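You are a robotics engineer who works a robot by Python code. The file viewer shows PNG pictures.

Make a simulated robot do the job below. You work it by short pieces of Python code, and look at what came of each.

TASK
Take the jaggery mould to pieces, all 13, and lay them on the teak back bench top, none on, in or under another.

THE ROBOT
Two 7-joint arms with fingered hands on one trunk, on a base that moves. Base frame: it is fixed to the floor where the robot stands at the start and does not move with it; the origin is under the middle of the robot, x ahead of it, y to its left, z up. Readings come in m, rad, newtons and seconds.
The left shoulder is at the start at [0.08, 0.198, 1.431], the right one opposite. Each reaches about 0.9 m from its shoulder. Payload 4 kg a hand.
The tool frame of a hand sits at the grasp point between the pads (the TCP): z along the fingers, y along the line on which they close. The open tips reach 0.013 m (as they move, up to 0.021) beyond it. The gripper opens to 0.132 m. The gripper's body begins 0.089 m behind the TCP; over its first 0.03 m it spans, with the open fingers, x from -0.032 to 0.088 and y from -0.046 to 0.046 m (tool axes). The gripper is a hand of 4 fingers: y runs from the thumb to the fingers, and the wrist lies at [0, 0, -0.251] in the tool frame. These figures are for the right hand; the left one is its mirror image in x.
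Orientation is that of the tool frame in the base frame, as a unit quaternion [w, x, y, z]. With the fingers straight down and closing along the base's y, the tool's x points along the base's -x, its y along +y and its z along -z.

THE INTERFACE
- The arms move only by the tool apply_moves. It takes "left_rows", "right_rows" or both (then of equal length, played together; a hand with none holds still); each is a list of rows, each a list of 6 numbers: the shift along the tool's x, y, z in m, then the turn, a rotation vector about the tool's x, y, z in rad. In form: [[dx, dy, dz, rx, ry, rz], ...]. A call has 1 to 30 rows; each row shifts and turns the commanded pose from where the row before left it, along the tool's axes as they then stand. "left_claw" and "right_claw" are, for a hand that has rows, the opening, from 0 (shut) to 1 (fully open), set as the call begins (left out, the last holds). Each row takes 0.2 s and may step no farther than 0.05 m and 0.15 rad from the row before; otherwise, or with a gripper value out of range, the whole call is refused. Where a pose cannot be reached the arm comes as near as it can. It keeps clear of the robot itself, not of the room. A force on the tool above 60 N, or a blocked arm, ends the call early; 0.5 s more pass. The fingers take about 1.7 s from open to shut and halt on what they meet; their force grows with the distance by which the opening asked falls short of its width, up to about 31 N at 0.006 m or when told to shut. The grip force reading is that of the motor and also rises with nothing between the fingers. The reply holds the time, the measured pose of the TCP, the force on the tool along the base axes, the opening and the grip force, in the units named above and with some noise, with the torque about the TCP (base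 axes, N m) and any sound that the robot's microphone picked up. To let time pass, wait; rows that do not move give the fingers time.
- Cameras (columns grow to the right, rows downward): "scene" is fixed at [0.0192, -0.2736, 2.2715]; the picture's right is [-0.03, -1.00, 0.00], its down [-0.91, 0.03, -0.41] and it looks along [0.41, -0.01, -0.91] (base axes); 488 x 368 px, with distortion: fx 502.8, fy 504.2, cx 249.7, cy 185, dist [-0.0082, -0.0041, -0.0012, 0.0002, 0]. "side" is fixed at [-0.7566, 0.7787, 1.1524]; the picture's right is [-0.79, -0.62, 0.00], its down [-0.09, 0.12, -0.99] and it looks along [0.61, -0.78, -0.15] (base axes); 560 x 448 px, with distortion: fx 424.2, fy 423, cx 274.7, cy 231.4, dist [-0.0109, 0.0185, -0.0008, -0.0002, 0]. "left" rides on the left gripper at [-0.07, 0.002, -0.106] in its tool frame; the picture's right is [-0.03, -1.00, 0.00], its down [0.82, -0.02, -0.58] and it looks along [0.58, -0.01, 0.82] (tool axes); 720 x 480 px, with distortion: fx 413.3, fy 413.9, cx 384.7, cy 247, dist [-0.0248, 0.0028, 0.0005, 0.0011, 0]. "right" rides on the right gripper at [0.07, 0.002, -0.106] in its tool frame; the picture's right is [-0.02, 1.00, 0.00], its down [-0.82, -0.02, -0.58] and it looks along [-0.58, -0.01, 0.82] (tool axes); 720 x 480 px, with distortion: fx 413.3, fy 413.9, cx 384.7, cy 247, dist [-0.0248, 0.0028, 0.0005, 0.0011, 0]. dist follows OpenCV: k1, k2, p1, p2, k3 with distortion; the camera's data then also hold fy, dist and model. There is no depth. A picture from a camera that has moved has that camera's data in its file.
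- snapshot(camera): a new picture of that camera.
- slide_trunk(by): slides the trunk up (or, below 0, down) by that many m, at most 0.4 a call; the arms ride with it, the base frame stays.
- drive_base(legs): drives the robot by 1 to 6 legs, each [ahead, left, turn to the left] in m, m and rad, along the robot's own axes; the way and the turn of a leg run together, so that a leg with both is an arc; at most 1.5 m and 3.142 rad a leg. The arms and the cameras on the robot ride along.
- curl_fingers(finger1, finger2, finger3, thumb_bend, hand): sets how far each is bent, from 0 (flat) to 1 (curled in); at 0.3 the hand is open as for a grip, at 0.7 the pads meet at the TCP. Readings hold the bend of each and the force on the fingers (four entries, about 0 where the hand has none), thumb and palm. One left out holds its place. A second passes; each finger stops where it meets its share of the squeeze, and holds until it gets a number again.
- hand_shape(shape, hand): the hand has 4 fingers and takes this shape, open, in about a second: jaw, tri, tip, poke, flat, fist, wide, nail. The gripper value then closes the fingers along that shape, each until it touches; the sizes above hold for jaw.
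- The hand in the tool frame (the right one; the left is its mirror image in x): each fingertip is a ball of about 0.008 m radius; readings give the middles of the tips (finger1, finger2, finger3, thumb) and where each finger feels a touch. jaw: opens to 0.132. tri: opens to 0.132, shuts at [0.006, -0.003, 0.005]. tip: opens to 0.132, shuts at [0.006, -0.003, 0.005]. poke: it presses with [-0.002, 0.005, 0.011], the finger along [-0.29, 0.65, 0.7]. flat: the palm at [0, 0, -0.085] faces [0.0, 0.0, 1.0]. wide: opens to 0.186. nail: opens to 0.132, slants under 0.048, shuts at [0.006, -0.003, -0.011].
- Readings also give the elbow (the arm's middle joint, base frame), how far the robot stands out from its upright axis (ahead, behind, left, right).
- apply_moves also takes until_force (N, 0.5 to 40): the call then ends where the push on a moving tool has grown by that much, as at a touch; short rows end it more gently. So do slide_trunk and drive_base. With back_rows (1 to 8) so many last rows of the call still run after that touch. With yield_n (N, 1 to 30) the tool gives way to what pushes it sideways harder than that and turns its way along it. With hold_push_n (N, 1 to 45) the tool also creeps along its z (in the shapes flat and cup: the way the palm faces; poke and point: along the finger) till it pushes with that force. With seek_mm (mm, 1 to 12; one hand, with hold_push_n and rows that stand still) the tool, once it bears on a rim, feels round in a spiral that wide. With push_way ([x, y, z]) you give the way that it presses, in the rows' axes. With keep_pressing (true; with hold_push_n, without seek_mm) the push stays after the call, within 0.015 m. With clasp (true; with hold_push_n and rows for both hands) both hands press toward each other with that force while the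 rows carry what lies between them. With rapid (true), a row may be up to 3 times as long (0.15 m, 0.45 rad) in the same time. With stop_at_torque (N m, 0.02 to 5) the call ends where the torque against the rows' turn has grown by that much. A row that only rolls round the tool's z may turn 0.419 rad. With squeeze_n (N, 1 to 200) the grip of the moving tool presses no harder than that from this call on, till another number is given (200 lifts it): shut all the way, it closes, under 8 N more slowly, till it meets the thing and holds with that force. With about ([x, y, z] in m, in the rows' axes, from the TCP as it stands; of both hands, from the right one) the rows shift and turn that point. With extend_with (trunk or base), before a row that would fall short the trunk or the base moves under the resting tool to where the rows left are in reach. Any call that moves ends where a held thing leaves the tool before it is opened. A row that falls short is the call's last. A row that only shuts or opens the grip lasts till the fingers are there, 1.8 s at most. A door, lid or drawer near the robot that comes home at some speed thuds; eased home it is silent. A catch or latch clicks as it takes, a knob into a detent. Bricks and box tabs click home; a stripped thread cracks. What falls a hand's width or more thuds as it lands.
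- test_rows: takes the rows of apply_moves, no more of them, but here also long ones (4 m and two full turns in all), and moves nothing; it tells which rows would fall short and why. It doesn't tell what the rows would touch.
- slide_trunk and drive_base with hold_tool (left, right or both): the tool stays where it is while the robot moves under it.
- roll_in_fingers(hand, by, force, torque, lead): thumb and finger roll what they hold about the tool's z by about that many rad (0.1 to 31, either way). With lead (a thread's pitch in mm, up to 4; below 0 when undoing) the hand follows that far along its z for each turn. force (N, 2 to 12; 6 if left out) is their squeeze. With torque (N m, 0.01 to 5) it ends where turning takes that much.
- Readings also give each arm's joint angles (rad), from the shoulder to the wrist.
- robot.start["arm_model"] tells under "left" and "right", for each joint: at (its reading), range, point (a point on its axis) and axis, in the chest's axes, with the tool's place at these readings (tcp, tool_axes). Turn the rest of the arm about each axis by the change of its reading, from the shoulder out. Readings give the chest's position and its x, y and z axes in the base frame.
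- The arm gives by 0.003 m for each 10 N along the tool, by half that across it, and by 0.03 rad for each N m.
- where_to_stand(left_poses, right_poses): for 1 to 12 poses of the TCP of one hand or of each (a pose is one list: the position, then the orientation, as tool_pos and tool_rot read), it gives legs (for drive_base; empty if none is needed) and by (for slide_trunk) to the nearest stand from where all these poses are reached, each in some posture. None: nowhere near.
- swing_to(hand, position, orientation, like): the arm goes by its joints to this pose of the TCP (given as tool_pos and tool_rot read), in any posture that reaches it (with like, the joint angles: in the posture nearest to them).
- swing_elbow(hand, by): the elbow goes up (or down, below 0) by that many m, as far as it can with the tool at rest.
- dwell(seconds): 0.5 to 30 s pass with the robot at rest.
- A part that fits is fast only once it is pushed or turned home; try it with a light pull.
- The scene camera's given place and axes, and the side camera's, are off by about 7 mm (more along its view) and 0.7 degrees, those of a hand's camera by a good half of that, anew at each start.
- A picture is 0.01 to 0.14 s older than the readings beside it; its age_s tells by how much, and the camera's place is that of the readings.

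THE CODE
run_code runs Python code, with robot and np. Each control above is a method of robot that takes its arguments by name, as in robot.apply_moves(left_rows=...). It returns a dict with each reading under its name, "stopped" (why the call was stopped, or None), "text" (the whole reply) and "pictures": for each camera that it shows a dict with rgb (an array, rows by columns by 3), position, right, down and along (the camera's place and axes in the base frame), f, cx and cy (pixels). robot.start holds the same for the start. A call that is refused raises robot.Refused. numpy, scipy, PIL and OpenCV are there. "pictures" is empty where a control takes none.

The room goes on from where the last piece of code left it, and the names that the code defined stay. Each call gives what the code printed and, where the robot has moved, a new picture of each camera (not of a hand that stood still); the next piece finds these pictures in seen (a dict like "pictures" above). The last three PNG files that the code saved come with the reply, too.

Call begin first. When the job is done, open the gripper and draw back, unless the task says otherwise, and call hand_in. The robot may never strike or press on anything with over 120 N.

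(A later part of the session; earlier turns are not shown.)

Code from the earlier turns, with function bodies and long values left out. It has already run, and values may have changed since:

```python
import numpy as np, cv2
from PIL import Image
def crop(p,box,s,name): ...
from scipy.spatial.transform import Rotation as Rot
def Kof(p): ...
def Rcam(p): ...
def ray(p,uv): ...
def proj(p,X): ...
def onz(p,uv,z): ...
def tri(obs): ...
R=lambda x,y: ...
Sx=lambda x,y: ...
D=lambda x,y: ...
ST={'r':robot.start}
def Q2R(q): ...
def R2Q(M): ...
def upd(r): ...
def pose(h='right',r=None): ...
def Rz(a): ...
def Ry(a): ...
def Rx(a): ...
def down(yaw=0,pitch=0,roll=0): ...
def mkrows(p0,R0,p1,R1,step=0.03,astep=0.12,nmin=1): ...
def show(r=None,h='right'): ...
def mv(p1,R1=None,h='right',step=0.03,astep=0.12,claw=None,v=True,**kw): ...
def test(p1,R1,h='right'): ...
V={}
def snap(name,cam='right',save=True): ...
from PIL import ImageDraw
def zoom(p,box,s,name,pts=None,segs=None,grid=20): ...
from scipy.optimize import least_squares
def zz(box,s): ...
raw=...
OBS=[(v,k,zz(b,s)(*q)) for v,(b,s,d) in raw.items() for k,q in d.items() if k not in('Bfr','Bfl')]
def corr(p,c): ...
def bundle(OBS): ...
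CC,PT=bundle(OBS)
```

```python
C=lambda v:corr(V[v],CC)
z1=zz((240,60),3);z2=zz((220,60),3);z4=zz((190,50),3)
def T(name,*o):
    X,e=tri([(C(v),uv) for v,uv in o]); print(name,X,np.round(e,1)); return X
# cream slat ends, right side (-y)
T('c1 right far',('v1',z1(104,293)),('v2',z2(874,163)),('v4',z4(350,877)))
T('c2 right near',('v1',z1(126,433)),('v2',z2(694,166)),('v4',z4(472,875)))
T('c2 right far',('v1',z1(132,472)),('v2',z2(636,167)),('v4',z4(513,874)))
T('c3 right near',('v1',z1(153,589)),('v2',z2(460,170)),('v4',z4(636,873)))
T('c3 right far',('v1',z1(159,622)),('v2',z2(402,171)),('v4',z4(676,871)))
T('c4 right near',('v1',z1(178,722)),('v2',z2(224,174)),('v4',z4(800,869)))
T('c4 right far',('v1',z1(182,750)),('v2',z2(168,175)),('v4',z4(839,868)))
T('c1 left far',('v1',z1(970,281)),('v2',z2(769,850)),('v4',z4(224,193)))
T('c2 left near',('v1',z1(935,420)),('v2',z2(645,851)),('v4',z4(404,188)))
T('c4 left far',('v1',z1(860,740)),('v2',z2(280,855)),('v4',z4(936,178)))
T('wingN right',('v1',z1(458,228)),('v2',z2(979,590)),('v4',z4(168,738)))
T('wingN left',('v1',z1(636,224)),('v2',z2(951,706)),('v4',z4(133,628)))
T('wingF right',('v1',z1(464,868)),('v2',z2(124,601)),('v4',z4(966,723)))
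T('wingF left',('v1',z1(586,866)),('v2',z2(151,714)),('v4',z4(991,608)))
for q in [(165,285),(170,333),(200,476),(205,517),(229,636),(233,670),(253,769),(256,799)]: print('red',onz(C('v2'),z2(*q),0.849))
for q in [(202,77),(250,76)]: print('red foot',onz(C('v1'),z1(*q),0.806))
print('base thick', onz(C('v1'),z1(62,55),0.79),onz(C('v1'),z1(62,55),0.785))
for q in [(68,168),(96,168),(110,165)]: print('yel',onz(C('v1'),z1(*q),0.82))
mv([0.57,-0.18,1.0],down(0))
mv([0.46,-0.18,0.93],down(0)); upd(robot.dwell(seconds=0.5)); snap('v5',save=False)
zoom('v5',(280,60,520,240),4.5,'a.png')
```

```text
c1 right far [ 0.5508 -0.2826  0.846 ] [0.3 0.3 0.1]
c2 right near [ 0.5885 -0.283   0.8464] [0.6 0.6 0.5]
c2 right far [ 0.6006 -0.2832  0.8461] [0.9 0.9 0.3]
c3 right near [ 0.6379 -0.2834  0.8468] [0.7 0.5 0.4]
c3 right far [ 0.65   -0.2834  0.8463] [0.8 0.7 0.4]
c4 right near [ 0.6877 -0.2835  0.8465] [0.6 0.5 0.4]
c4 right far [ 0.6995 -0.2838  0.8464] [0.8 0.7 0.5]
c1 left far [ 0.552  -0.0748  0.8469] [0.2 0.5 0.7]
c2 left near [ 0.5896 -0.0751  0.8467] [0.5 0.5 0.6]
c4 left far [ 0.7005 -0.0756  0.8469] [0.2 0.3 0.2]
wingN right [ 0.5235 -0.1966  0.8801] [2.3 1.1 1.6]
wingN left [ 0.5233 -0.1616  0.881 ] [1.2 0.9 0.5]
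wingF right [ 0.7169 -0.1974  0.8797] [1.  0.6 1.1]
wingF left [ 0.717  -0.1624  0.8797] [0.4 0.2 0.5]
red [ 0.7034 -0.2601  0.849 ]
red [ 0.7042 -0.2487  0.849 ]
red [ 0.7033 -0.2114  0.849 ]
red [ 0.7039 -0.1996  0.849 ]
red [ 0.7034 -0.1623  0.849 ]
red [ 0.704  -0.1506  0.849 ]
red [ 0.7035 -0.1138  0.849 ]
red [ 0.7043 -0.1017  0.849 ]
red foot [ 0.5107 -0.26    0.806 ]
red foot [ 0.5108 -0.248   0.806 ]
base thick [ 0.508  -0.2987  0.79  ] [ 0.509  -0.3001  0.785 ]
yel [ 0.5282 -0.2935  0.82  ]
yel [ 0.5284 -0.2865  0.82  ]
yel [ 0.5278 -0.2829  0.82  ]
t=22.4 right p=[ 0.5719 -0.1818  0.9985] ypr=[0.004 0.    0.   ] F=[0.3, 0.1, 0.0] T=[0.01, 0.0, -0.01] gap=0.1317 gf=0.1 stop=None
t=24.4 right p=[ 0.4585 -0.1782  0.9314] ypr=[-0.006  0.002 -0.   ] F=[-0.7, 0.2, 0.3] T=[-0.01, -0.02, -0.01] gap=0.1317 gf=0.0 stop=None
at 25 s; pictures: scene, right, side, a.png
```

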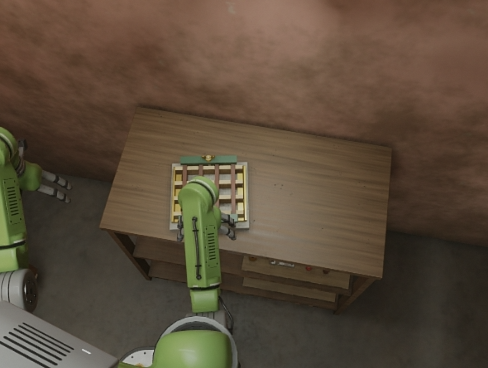

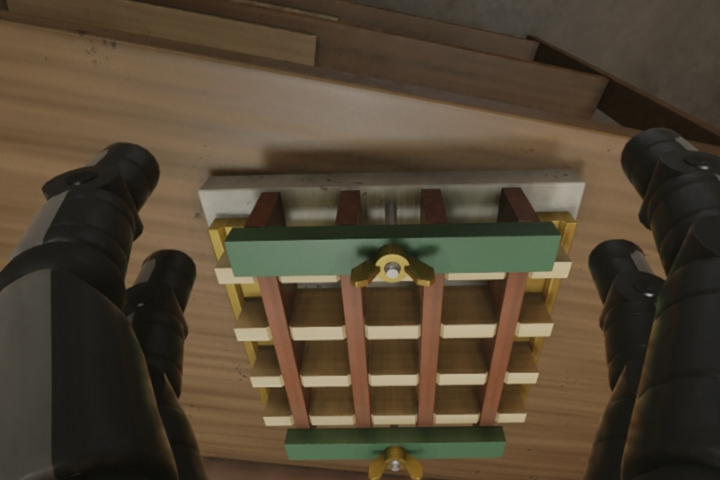

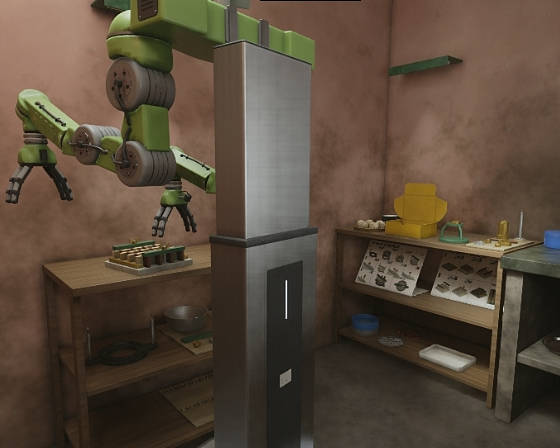

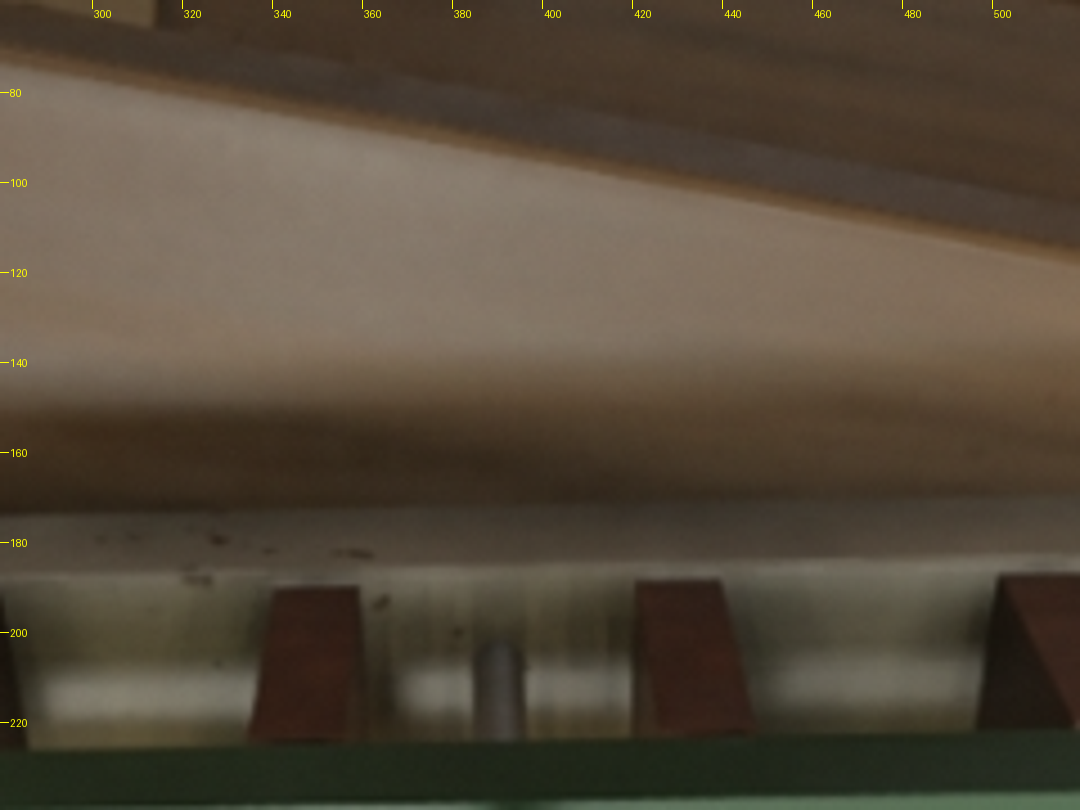

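```python
zoom('v5',(340,230,450,305),9,'a.png',grid=10)
def settle(): return upd(robot.dwell(seconds=0.5))
def go(p1,R1=None,h='right',tol=0.0006,v=True,**kw):
    r=mv(p1,R1,h,v=False,**kw)
    if r['stopped']: show(r,h); return r
    for i in range(2):
        r=settle(); p,M=pose(h)
        ea=0 if R1 is None else np.linalg.norm(Rot.from_matrix(M.T@R1).as_rotvec())
        if np.linalg.norm(p-p1)<tol and ea<0.005: break
        if i==0: mv(p1,R1,h,v=False)
    if v: show(r,h)
    return r
mv([0.50,-0.45,0.95],down(0))
r=upd(robot.hand_shape(shape='tip',hand='right')); print(r['right_fingertips'],r['right_bend'])
r=upd(robot.apply_moves(right_rows=[[0]*6],right_claw=0.2)); print(r['right_fingertips'],r['right_finger_gap'],r['right_bend'])
settle(); snap('tip',save=True)
go([0.55,-0.45,0.83],down(0))
print(ST['r']['text'])
```

```text
t=27.4 right p=[ 0.5002 -0.4495  0.9493] ypr=[-0.002  0.002  0.012] F=[-0.2, 0.5, 0.3] T=[0.0, 0.0, 0.02] gap=0.1317 gf=0.0 stop=None
[[0.0181, 0.0747, 0.0045], [-0.0181, 0.074, 0.0041], [-0.018, -0.0746, 0.0048], [0.0178, -0.0738, 0.0052]] [0.3, 0.3, 0.3, 0.3]
[[0.0177, 0.0141, 0.0041], [-0.018, 0.0139, 0.0036], [-0.0171, -0.0138, 0.0039], [0.018, -0.0177, 0.0037]] 0.0232 [0.67, 0.67, 0.67, 0.63]
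t=34.6 right p=[ 0.5509 -0.4515  0.8283] ypr=[ 0.002 -0.006 -0.   ] F=[-0.4, 0.5, -0.3] T=[0.01, -0.02, 0.01] gap=0.0256 gf=0.1 stop=None
t: 34.6
left_tool_pos: [0.5273, 0.2422, 1.0688]
left_tool_rot: [0.0, 0.0, 1.0, 0.0]
left_contact_force: [0.1, -0.2, 0.5]
left_mean force: [-0.02, 0.23, -0.14]
left_wrist_torque: [0.01, 0.01, 0.03]
left_finger_gap: 0.1317
left_finger_force: 0.1
left_shape: jaw
left_bend: [0.3, 0.3, 0.3, 0.3]
left_finger forces: [0.0, 0.0, 0.0, 0.0, 0.0, 0.1]
left_fingertips: [[-0.017, 0.0734, 0.0052], [0.0187, 0.0738, 0.005], [0.0175, -0.0734, 0.0049], [-0.0178, -0.0737, 0.0053]]
left_joint angles: [0.101, -0.028, 1.682, 0.412, 1.831, 2.878, -2.983]
left_elbow: [0.2388, 0.2154, 1.2061]
right_tool_pos: [0.5509, -0.4515, 0.8283]
right_tool_rot: [0.003, -0.001, 1.0, 0.0]
right_contact_force: [-0.4, 0.5, -0.3]
right_mean force: [-0.16, 0.04, 0.07]
right_wrist_torque: [0.01, -0.02, 0.01]
right_finger_gap: 0.0256
right_finger_force: 0.1
right_shape: tip
right_bend: [0.62, 0.62, 0.62, 0.62]
right_finger forces: [0.1, 0.0, 0.0, 0.0, 0.0, 0.0]
right_fingertips: [[0.0179, 0.0217, 0.0048], [-0.0178, 0.0212, 0.0042], [-0.0178, -0.0208, 0.0051], [0.0182, -0.0215, 0.0046]]
right_joint angles: [0.496, 0.407, 0.541, 0.672, 0.649, -1.97, -1.424]
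right_elbow: [0.2805, -0.3018, 1.0989]
trunk travel left (down, up): [-0.74, 0.1]
robot x, y, heading: [-0.001, -0.0006, -0.0]
stands out: [0.621, 0.275, 0.325, 0.513]
chest position: [0.004, -0.0013, 1.3244]
chest axes: [[1.0, 0.0, -0.0027], [0.0, 1.0, 0.0007], [0.0027, -0.0007, 1.0]]
at 35 s; pictures: scene, right, side, a.png, tip.png
```

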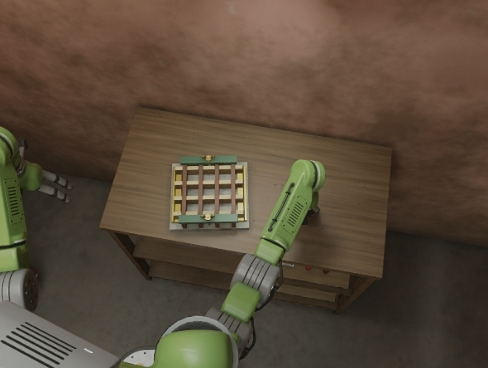

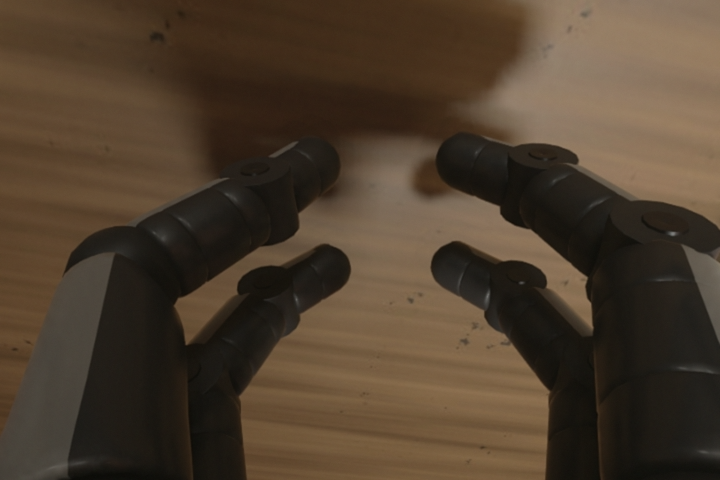

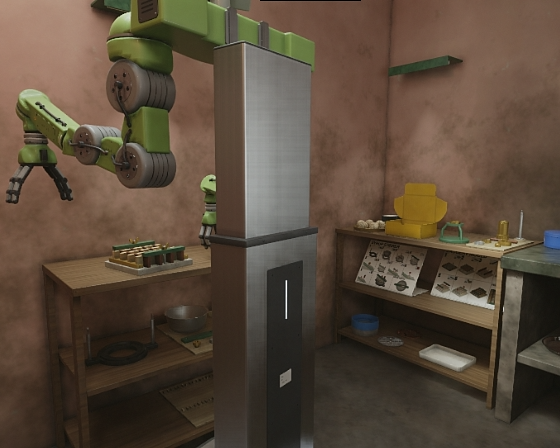

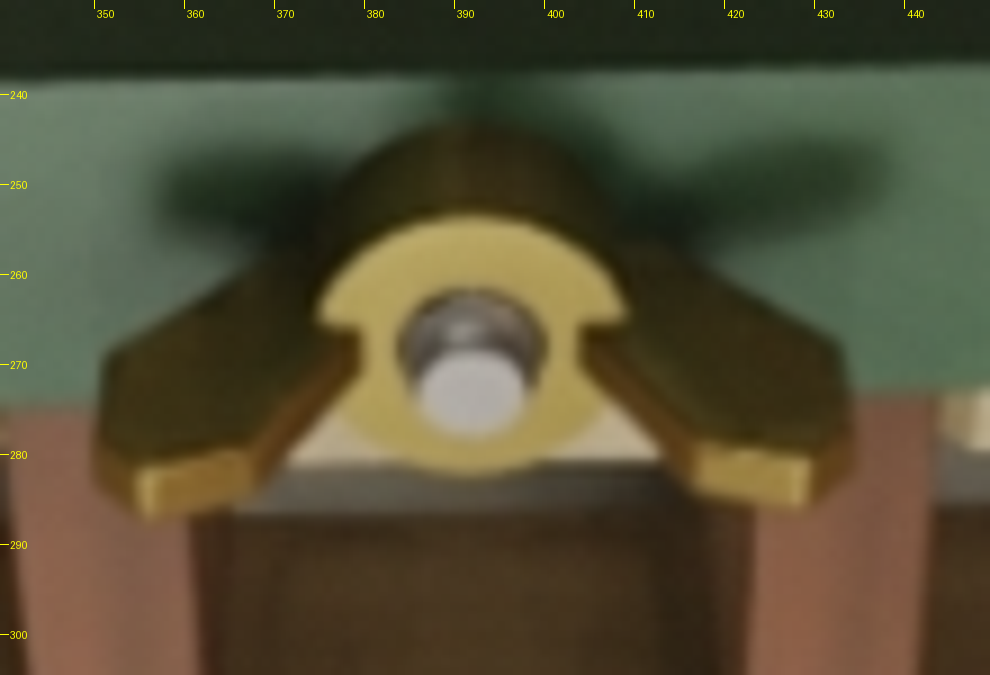

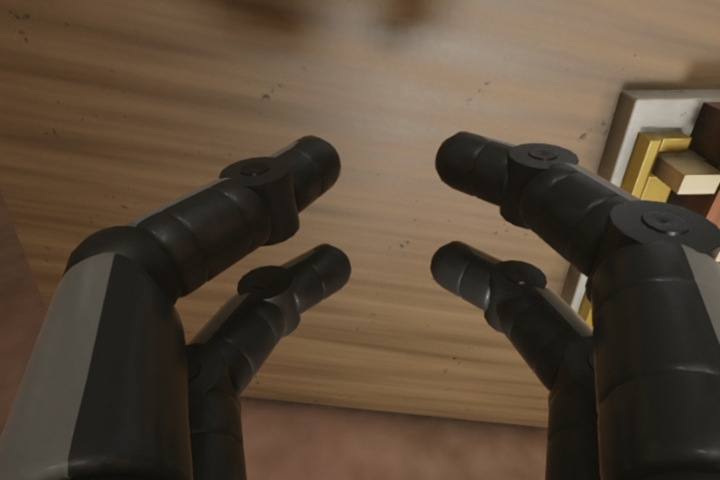

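```python
upd(robot.hand_shape(shape='jaw',hand='right'))
upd(robot.apply_moves(right_rows=[[0]*6],right_claw=0.2))
for i in range(3):
    settle(); show()
    mv([0.55,-0.45,0.83],down(0))
settle(); show()
r=upd(robot.apply_moves(right_rows=[[0,0,0.002,0,0,0]]*25,until_force=3)); show(); print(r['right_fingertips'])
for i in range(2):
    settle(); show(); print(ST['r']['right_mean force'],ST['r']['right_fingertips'])
snap('touch',save=False)
upd(robot.apply_moves(right_rows=[[0,0,-0.01,0,0,0]]*3)); settle(); show()
```

```text
t=38.7 right p=[ 0.5508 -0.4515  0.8284] ypr=[ 0.002 -0.006 -0.   ] F=[0.3, 0.1, 0.0] T=[-0.01, -0.01, 0.0] gap=0.0271 gf=0.0 stop=None
t=39.4 right p=[ 0.5492 -0.4486  0.831 ] ypr=[0.    0.004 0.   ] F=[0.2, 0.1, -0.2] T=[-0.02, -0.03, 0.03] gap=0.0271 gf=0.0 stop=None
t=39.9 right p=[ 0.5491 -0.4485  0.831 ] ypr=[0.002 0.004 0.   ] F=[0.2, 1.1, -0.4] T=[-0.01, -0.03, -0.01] gap=0.0271 gf=0.1 stop=None
t=40.3 right p=[ 0.5503 -0.4511  0.8297] ypr=[0.002 0.004 0.   ] F=[0.4, 0.6, 0.6] T=[-0.02, -0.04, -0.04] gap=0.0271 gf=0.0 stop=None
t=40.8 right p=[ 0.5502 -0.4511  0.8298] ypr=[0.002 0.002 0.   ] F=[0.3, 0.8, 0.2] T=[-0.01, -0.05, -0.01] gap=0.0271 gf=0.1 stop=None
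t=41.3 right p=[ 0.5511 -0.4485  0.8289] ypr=[-0.002 -0.006  0.   ] F=[-0.1, 0.3, -0.1] T=[0.02, 0.01, 0.01] gap=0.0271 gf=0.2 stop=None
t=41.8 right p=[ 0.5512 -0.4485  0.8288] ypr=[-0.002 -0.006  0.   ] F=[0.4, -0.7, -0.7] T=[-0.04, 0.0, 0.01] gap=0.0271 gf=0.1 stop=None
t=46.4 right p=[ 0.5517 -0.4495  0.7953] ypr=[-0.002 -0.006  0.   ] F=[0.7, -0.7, 0.1] T=[-0.01, -0.01, 0.03] gap=0.0274 gf=0.1 stop=stopped in row 20 (right hand): the force on the tool changed by as much as was asked; the commanded pose now lies on the row's line, as far along as the tool got
   >> right_touch: [[0.022, 0.0213, 0.0138], -, -, -]
[[0.0186, 0.0212, 0.005], [-0.0178, 0.0207, 0.0047], [-0.0188, -0.0212, 0.0045], [0.0179, -0.0216, 0.0052]]
t=46.9 right p=[ 0.5515 -0.4495  0.7953] ypr=[-0.002 -0.006  0.   ] F=[0.4, 0.4, 1.7] T=[-0.01, -0.01, 0.0] gap=0.0274 gf=0.1 stop=None
   >> right_touch: [[0.0206, 0.0212, 0.0141], -, -, -]
[-0.33, -0.12, 0.55] [[0.0186, 0.0212, 0.005], [-0.0178, 0.0207, 0.0047], [-0.0188, -0.0212, 0.0045], [0.0179, -0.0216, 0.0052]]
t=47.4 right p=[ 0.5528 -0.4484  0.7947] ypr=[-0.002 -0.006  0.002] F=[-0.8, 1.3, 1.8] T=[0.04, 0.1, 0.02] gap=0.0265 gf=0.2 stop=None
   >> right_touch: [[0.0201, 0.02, 0.015], -, -, -]
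[-0.07, 0.15, 1.74] [[0.017, 0.0214, 0.0068], [-0.0178, 0.0207, 0.0047], [-0.0188, -0.0212, 0.0045], [0.0179, -0.0216, 0.0052]]
t=49.0 right p=[ 0.5509 -0.4499  0.8235] ypr=[-0.002 -0.006  0.   ] F=[0.5, -0.2, 0.2] T=[0.01, -0.03, -0.03] gap=0.0269 gf=0.1 stop=None
at 49 s; pictures: scene, right, side
```

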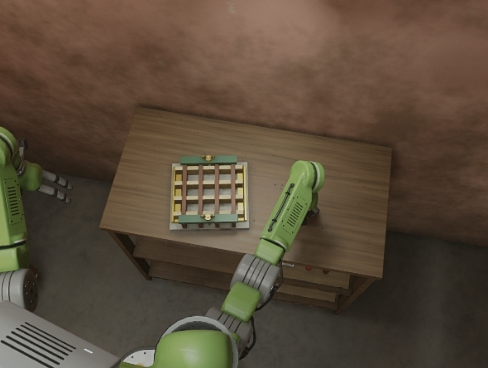

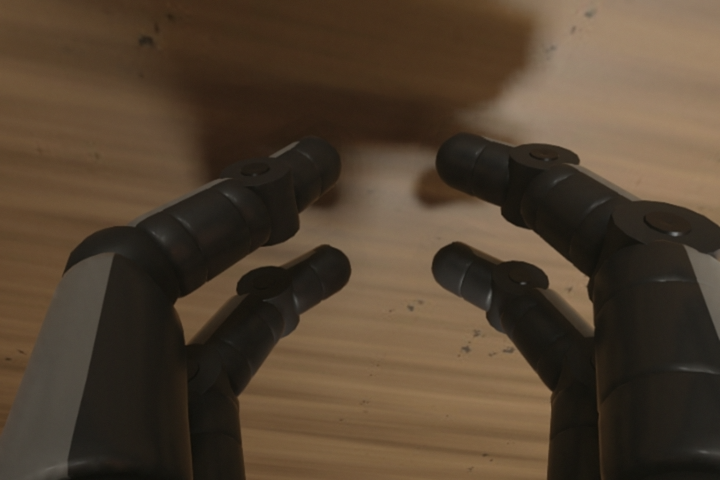

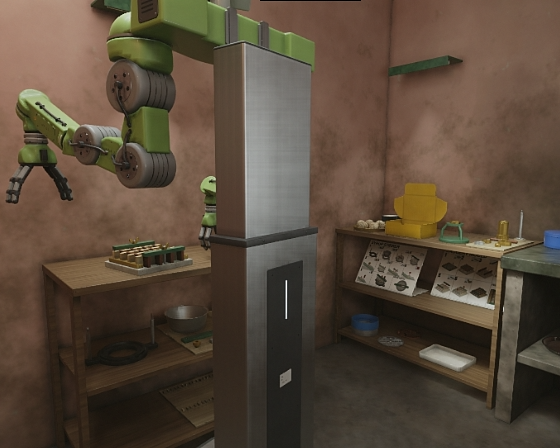

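```python
ZB=0.782
def go(p1,R1=None,h='right',tol=0.001,v=True,n=2,**kw):
    p1=np.array(p1,float)
    r=mv(p1,R1,h,v=False,**kw)
    if r['stopped']: show(r,h); return r
    for i in range(n+1):
        r=settle(); p,M=pose(h)
        rv=np.zeros(3) if R1 is None else Rot.from_matrix(M.T@R1).as_rotvec()
        if (np.linalg.norm(p-p1)<tol and np.linalg.norm(rv)<0.007) or i==n: break
        g=0.5 if np.linalg.norm(p-p1)<0.003 else 0.8
        mv(p+g*(p1-p),M@Rot.from_rotvec(g*rv).as_matrix(),h,v=False)
    if v: show(r,h)
    return r
def claw(c,h='right',**kw):
    return upd(robot.apply_moves(**{h+'_rows':[[0]*6],h+'_claw':c},**kw))
mv([0.55,-0.45,0.93],down(0))
claw(0.0,squeeze_n=8)
mv([0.5235,-0.24,0.93],down(np.pi/2))
go([0.5235,-0.24,0.895],down(np.pi/2))
r=upd(robot.apply_moves(right_rows=[[0,0,0.001,0,0,0]]*30,until_force=2.5)); show(); print(r['right_fingertips'])
settle(); show(); print(ST['r']['right_mean force'],ST['r']['right_fingertips'])
snap('touch2',save=True)
upd(robot.apply_moves(right_rows=[[0,0,-0.01,0,0,0]]*4)); settle(); show()
```

```text
t=50.2 right p=[ 0.549  -0.4492  0.9312] ypr=[ 0.    -0.004 -0.004] F=[1.1, -0.3, 0.3] T=[0.0, 0.0, 0.01] gap=0.0269 gf=0.2 stop=None
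t=55.8 right p=[ 0.5241 -0.2407  0.93  ] ypr=[ 1.5651  0.0028 -0.0028] F=[-0.5, -0.4, -0.7] T=[0.0, -0.01, 0.03] gap=0.0001 gf=8.4 stop=None
t=59.4 right p=[ 0.5223 -0.2399  0.8953] ypr=[ 1.5708 -0.0014  0.0014] F=[-0.3, 0.5, 0.9] T=[-0.01, -0.03, 0.0] gap=0.0001 gf=7.5 stop=None
t=65.5 right p=[ 0.5226 -0.24    0.8716] ypr=[ 1.5708 -0.0014  0.0014] F=[0.1, -0.3, 0.4] T=[-0.01, 0.03, -0.02] gap=0.0001 gf=8.2 stop=stopped in row 28 (right hand): the force on the tool changed by as much as was asked; the commanded pose now lies on the row's line, as far along as the tool got
[[0.0177, 0.0064, 0.0051], [-0.0176, 0.0061, 0.0037], [-0.0177, -0.005, 0.0038], [0.0184, -0.0048, 0.0044]]
t=66.0 right p=[ 0.5227 -0.24    0.8716] ypr=[ 1.5708 -0.0014  0.0014] F=[0.2, -0.2, 0.3] T=[-0.02, 0.0, 0.01] gap=0.0001 gf=7.9 stop=None
[-0.24, 0.0, 0.38] [[0.0177, 0.0064, 0.0051], [-0.0176, 0.0061, 0.0037], [-0.0177, -0.005, 0.0038], [0.0184, -0.0048, 0.0044]]
t=67.7 right p=[ 0.5215 -0.2416  0.9108] ypr=[ 1.5708 -0.0014  0.0014] F=[0.4, -0.6, 0.4] T=[0.0, 0.01, 0.0] gap=0.0001 gf=8.3 stop=None
at 68 s; pictures: scene, right, side, touch2.png
```

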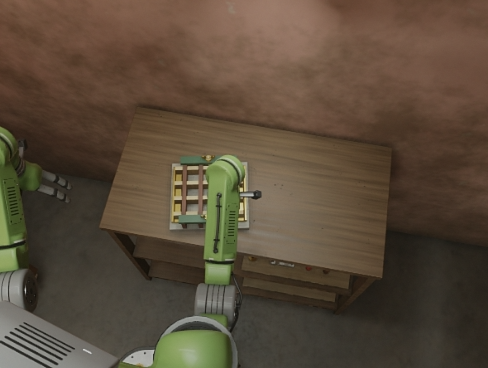

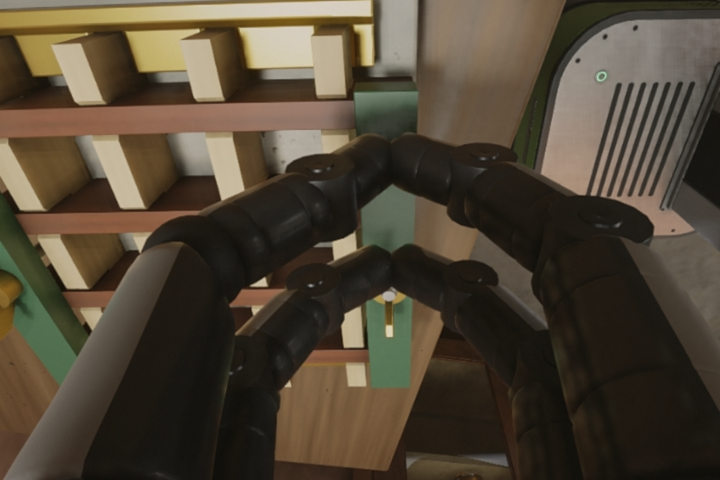

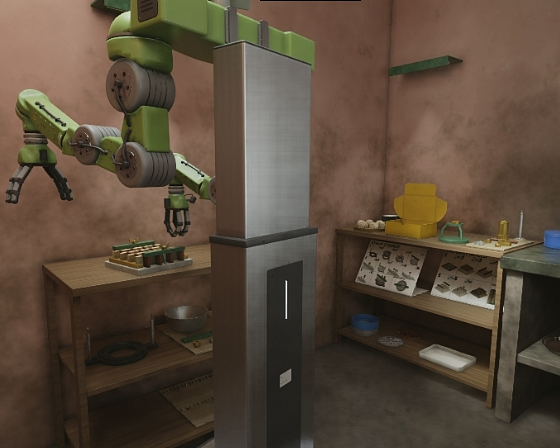

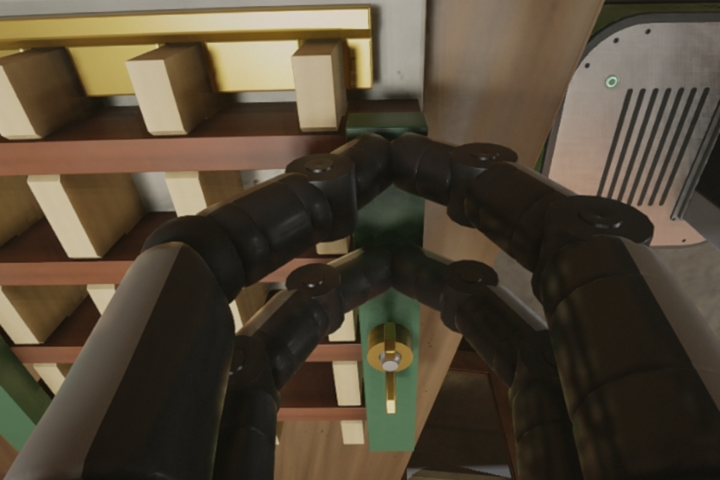

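```python
DZ=-0.002
sN=np.array([0.5235,-0.1792]); sF=np.array([0.7162,-0.1803])
claw(0.35,squeeze_n=200)
mv([*sN,0.93],down(0))
go([*sN,0.915],down(-np.pi/2))
go([*sN,0.877],down(-np.pi/2),step=0.01,until_force=5)
print(ST['r']['right_joint angles'])
p=snap('n1',save=False)
zoom('n1',(250,90,530,330),4,'a.png',pts=proj(C('n1'),[PT['sN'],[0.5235,-0.1966,0.880],[0.5235,-0.1616,0.880]]))
```

```text
t=71.8 right p=[ 0.524  -0.1775  0.9307] ypr=[-0.008  0.004 -0.   ] F=[-0.4, -0.6, 0.6] T=[-0.03, -0.01, 0.03] gap=0.0453 gf=0.0 stop=None
t=77.7 right p=[ 0.5225 -0.1787  0.915 ] ypr=[-1.5708 -0.0014  0.0014] F=[-0.2, -0.6, -0.7] T=[0.03, -0.03, -0.01] gap=0.0453 gf=0.1 stop=None
t=80.1 right p=[ 0.5243 -0.1796  0.8774] ypr=[-1.5708 -0.0014  0.0014] F=[-0.3, -0.6, -0.5] T=[0.0, 0.0, -0.02] gap=0.0453 gf=0.1 stop=None
[-0.04, -0.206, 1.405, 0.482, 0.698, -2.066, 0.738]
at 80 s; pictures: scene, right, side, a.png
```

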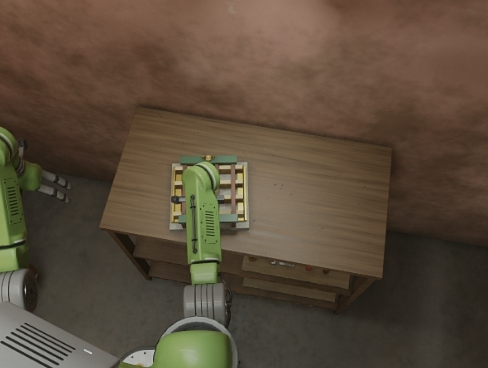

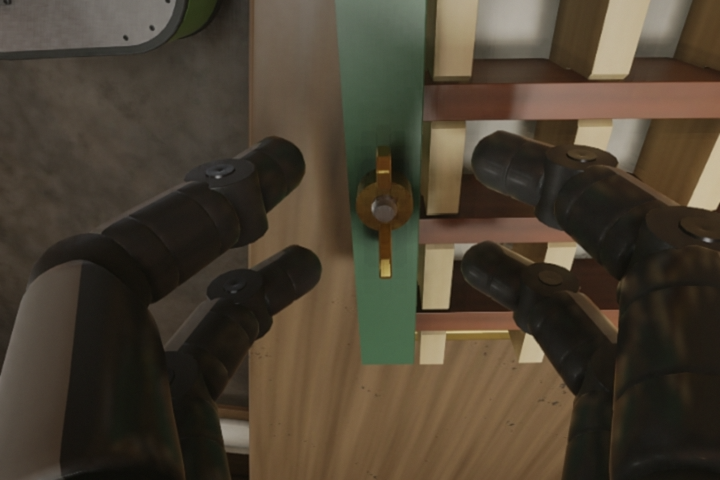

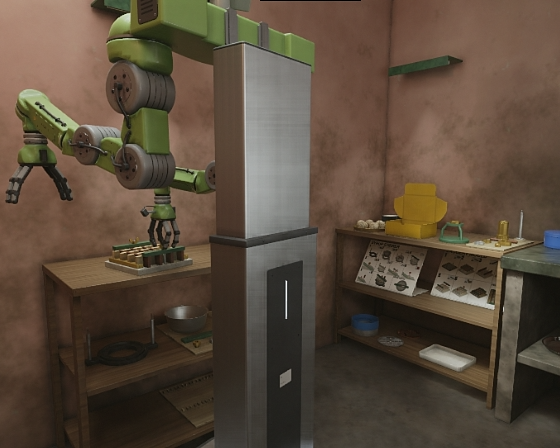

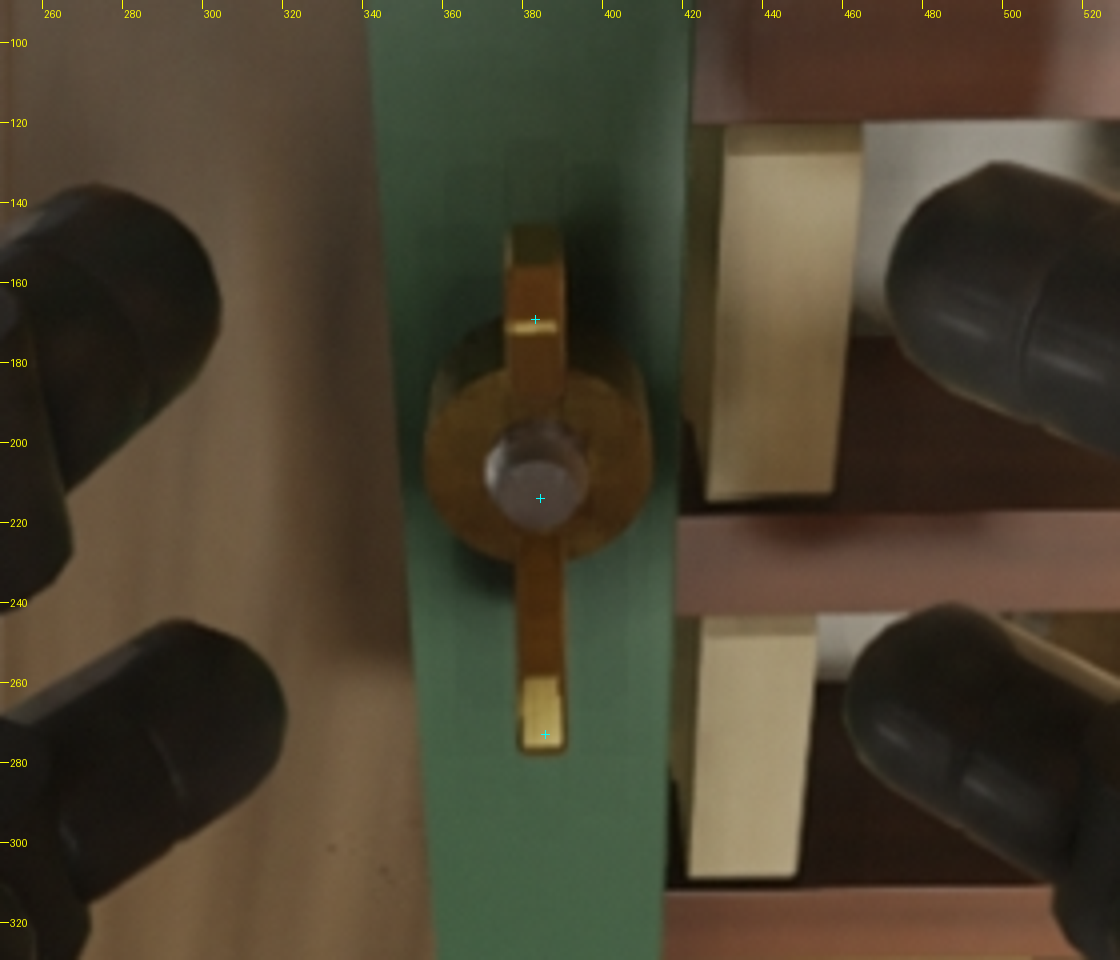

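```python
def fing(r=None,h='right'):
    r=r or ST['r']; print('  tips',r[h+'_fingertips'],'ff',r[h+'_finger forces'],'meanF',r.get(h+'_mean force'))
claw(0.0,squeeze_n=20); settle(); show(); fing()
snap('g1',save=False)
r=upd(robot.apply_moves(right_rows=[[0,0,0,0,0,-0.03]]*10,stop_at_torque=0.6)); show(); fing()
settle(); show(); fing()
snap('g2',save=False)
zoom('g1',(250,90,530,330),3,'a.png');zoom('g2',(250,90,530,330),3,'b.png')
```

```text
t=82.7 right p=[ 0.5244 -0.1799  0.8753] ypr=[-1.5708  0.      0.    ] F=[-1.0, 0.2, -0.4] T=[0.06, 0.0, 0.01] gap=0.0015 gf=19.8 stop=None
   >> right_touch: [[0.0187, 0.0006, 0.005], [-0.0188, 0.0009, 0.0045], [-0.019, -0.0033, 0.0047], [0.0177, -0.003, 0.0033]]
  tips [[0.0184, 0.006, 0.0048], [-0.0178, 0.0059, 0.0036], [-0.018, -0.0085, 0.0043], [0.0185, -0.0082, 0.0034]] ff [17.5, 17.4, 18.2, 0.0, 18.2, 0.0] meanF [-1.15, -0.03, 0.09]
t=85.7 right p=[ 0.5246 -0.1795  0.8755] ypr=[-1.2726  0.0028  0.0004] F=[-0.8, -0.3, -1.1] T=[0.01, 0.0, -0.07] gap=0.001 gf=19.4 stop=None
   >> right_touch: [[0.0192, 0.0004, 0.0051], [-0.0178, 0.001, 0.0041], [-0.0188, -0.0026, 0.0052], [0.0186, -0.0031, 0.0045]]
  tips [[0.0184, 0.006, 0.0048], [-0.0178, 0.0059, 0.0036], [-0.018, -0.0085, 0.0043], [0.0185, -0.0082, 0.0034]] ff [18.6, 16.7, 18.5, 0.1, 17.6, 0.0] meanF None
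t=86.2 right p=[ 0.5246 -0.1795  0.8755] ypr=[-1.2726  0.0028  0.0004] F=[0.1, 0.3, -3.6] T=[0.0, -0.04, -0.05] gap=0.0009 gf=19.8 stop=None
   >> right_touch: [[0.0182, 0.001, 0.0044], [-0.0172, 0.0003, 0.0043], [-0.0181, -0.0029, 0.0056], [0.0172, -0.0025, 0.0037]]
  tips [[0.0184, 0.006, 0.0048], [-0.0178, 0.0059, 0.0036], [-0.018, -0.0085, 0.0043], [0.0185, -0.0082, 0.0034]] ff [18.5, 16.6, 18.4, 0.0, 17.5, 0.0] meanF [-0.71, -0.04, -2.02]
at 86 s; pictures: scene, right, side, a.png, b.png
```

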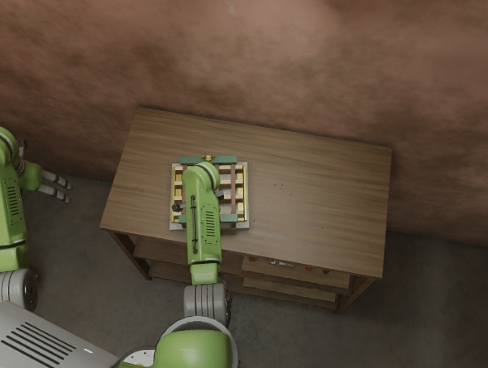

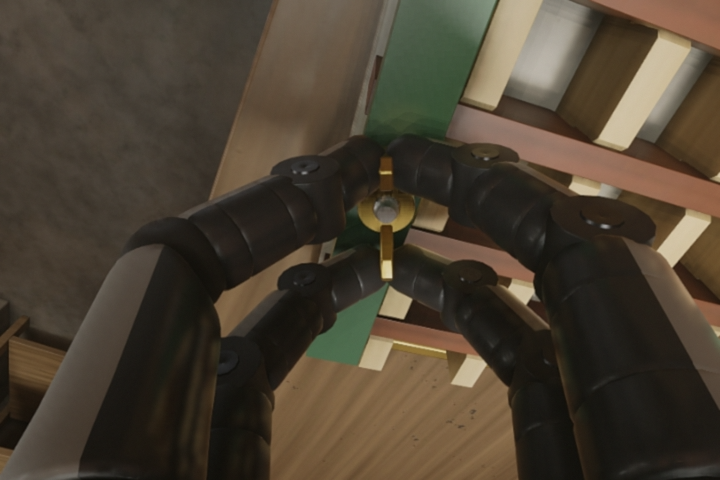

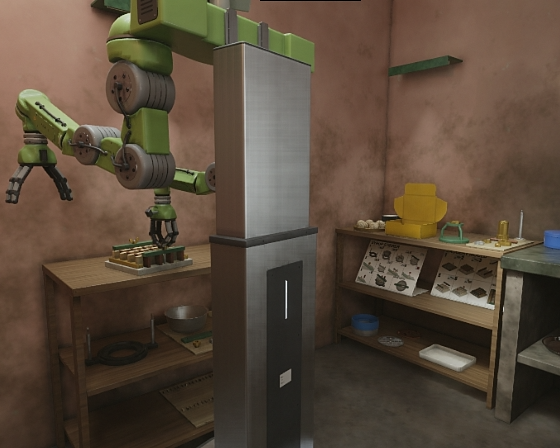

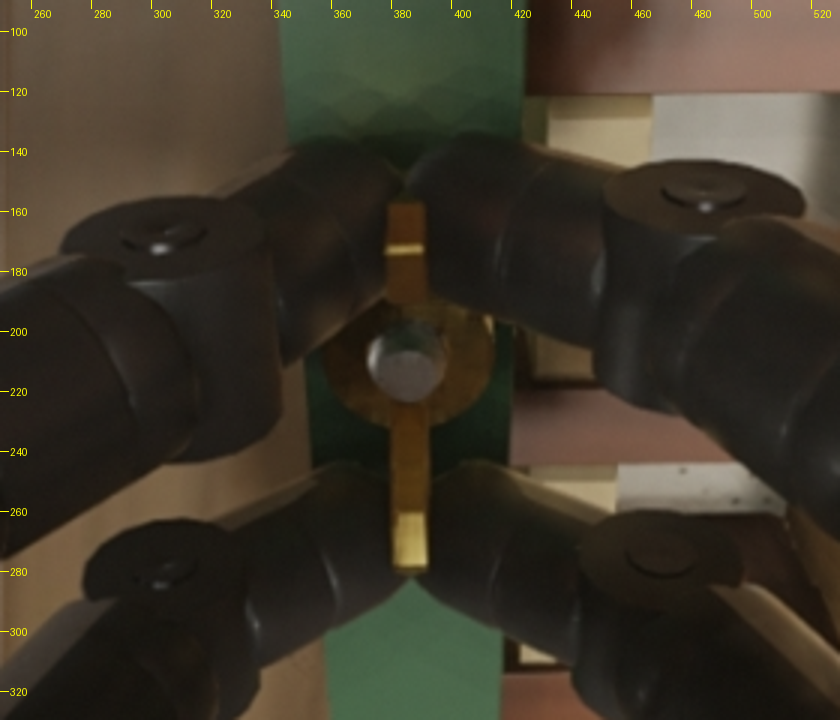

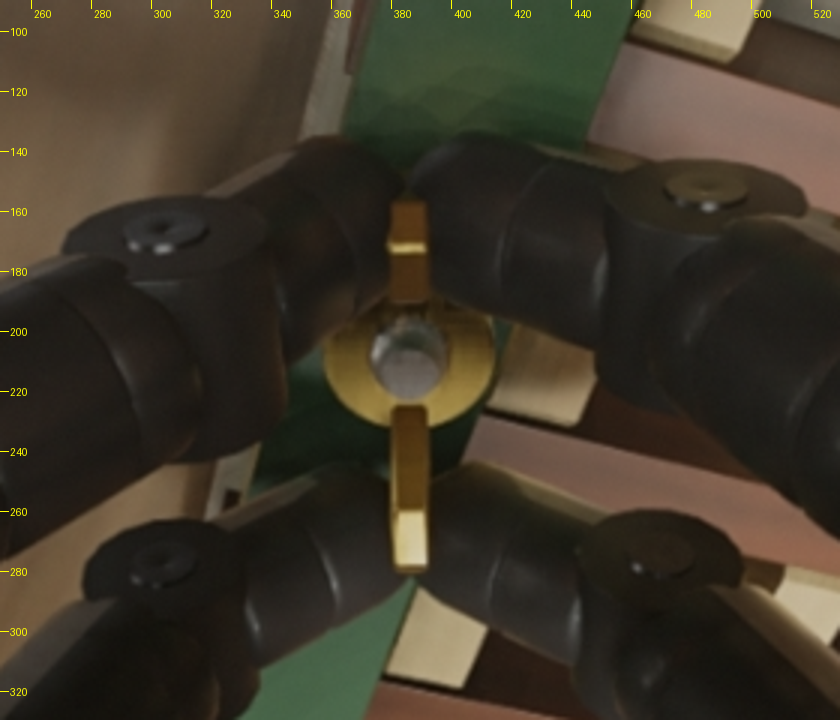

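```python
rem=np.pi-0.3
for i in range(4):
    r=upd(robot.apply_moves(right_rows=[[0,0,0,0,0,-rem/4/5]]*5+[[0]*6]*3,stop_at_torque=0.5,squeeze_n=12,right_claw=0.0)); show(); print(r.get('right_mean force'))
    if r['stopped']: break
snap('g3',save=False);zoom('g3',(250,90,530,330),3,'a.png')
print(r['right_joint angles'])
```

```text
t=87.9 right p=[ 0.5248 -0.1776  0.8764] ypr=[-0.5549  0.0011  0.0038] F=[1.9, 3.3, -2.0] T=[-0.01, 0.0, -0.06] gap=0.0008 gf=12.2 stop=None
   >> right_touch: [[0.0177, 0.0012, 0.0044], [-0.0181, 0.0004, 0.0046], [-0.0184, -0.0024, 0.0051], [0.0176, -0.0031, 0.0053]]
[2.01, 2.3, -1.67]
t=89.6 right p=[ 0.5251 -0.1776  0.8776] ypr=[ 0.1561 -0.0021  0.0018] F=[-1.4, 2.7, -0.8] T=[0.04, 0.04, -0.06] gap=0.0008 gf=12.1 stop=None
   >> right_touch: [[0.0181, 0.0004, 0.0048], [-0.0178, 0.0009, 0.0045], [-0.0171, -0.003, 0.0049], [0.018, -0.0025, 0.0054]]
[-1.24, 2.6, -0.46]
t=91.3 right p=[ 0.5247 -0.1774  0.8776] ypr=[ 0.8691 -0.008   0.0029] F=[-3.8, 4.1, 0.4] T=[-0.01, 0.05, -0.05] gap=0.0009 gf=11.6 stop=None
   >> right_touch: [[0.0181, 0.0022, 0.0049], [-0.0168, 0.002, 0.0052], [-0.018, -0.0016, 0.0054], [0.0178, -0.0022, 0.0059]]
[-4.74, 4.7, 0.02]
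t=93.0 right p=[ 0.5239 -0.1769  0.8774] ypr=[ 1.5765 -0.0028 -0.    ] F=[-7.0, 4.5, 0.5] T=[0.03, 0.02, -0.04] gap=0.0008 gf=11.6 stop=None
   >> right_touch: [[0.0181, 0.0026, 0.005], [-0.0179, 0.0014, 0.0052], [-0.018, -0.0021, 0.0049], [0.0175, -0.0021, 0.0041]]
[-7.55, 4.82, 0.04]
[-0.042, -0.106, 1.035, 0.902, 0.853, -2.313, -2.255]
at 93 s; pictures: scene, right, side, a.png
```

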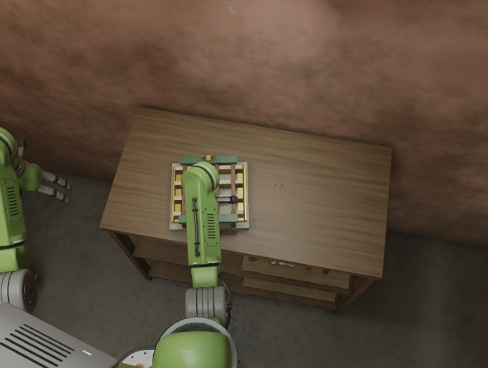

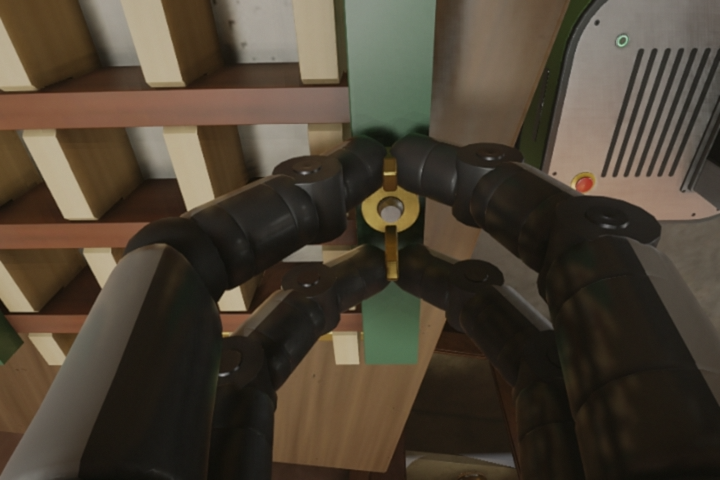

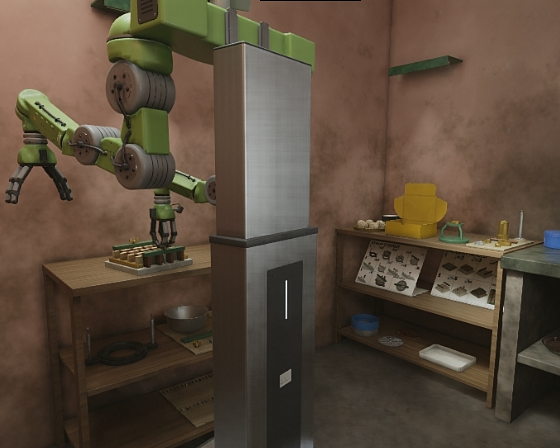

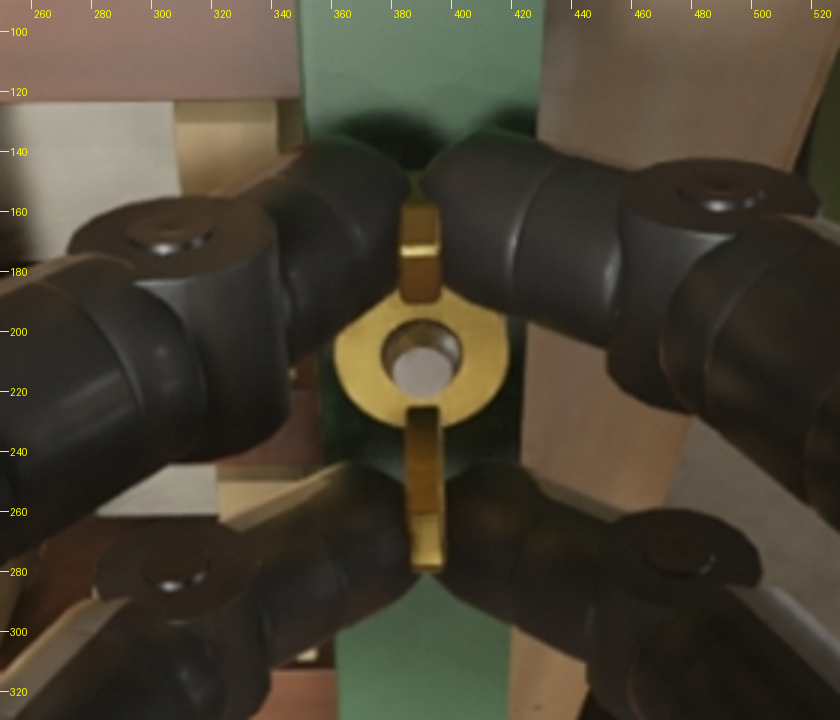

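```python
claw(0.35); settle(); show(); snap('n2',save=False)
upd(robot.apply_moves(right_rows=[[0,0,0,0,0,np.pi/10]]*10)); settle(); show()
snap('n3',save=False)
pts=[PT['sN'],[0.5235,-0.1966,0.880],[0.5235,-0.1616,0.880]]+[PT[k] for k in ['Nnr','Nfr','Nnl','Nfl']]
zoom('n2',(250,120,530,380),4,'a.png',pts=proj(C('n2'),pts))
zoom('n3',(250,120,530,380),4,'b.png',pts=proj(C('n3'),pts))
```

```text
t=96.3 right p=[ 0.524  -0.178   0.8795] ypr=[ 1.5765 -0.0028  0.0028] F=[0.1, -0.1, -0.8] T=[0.0, 0.01, 0.02] gap=0.0464 gf=0.1 stop=None
t=99.2 right p=[ 0.5251 -0.1792  0.8764] ypr=[-1.5666 -0.0014  0.0042] F=[0.1, 0.6, -0.2] T=[0.0, -0.01, 0.01] gap=0.0466 gf=0.0 stop=None
at 99 s; pictures: scene, right, side, a.png, b.png
```

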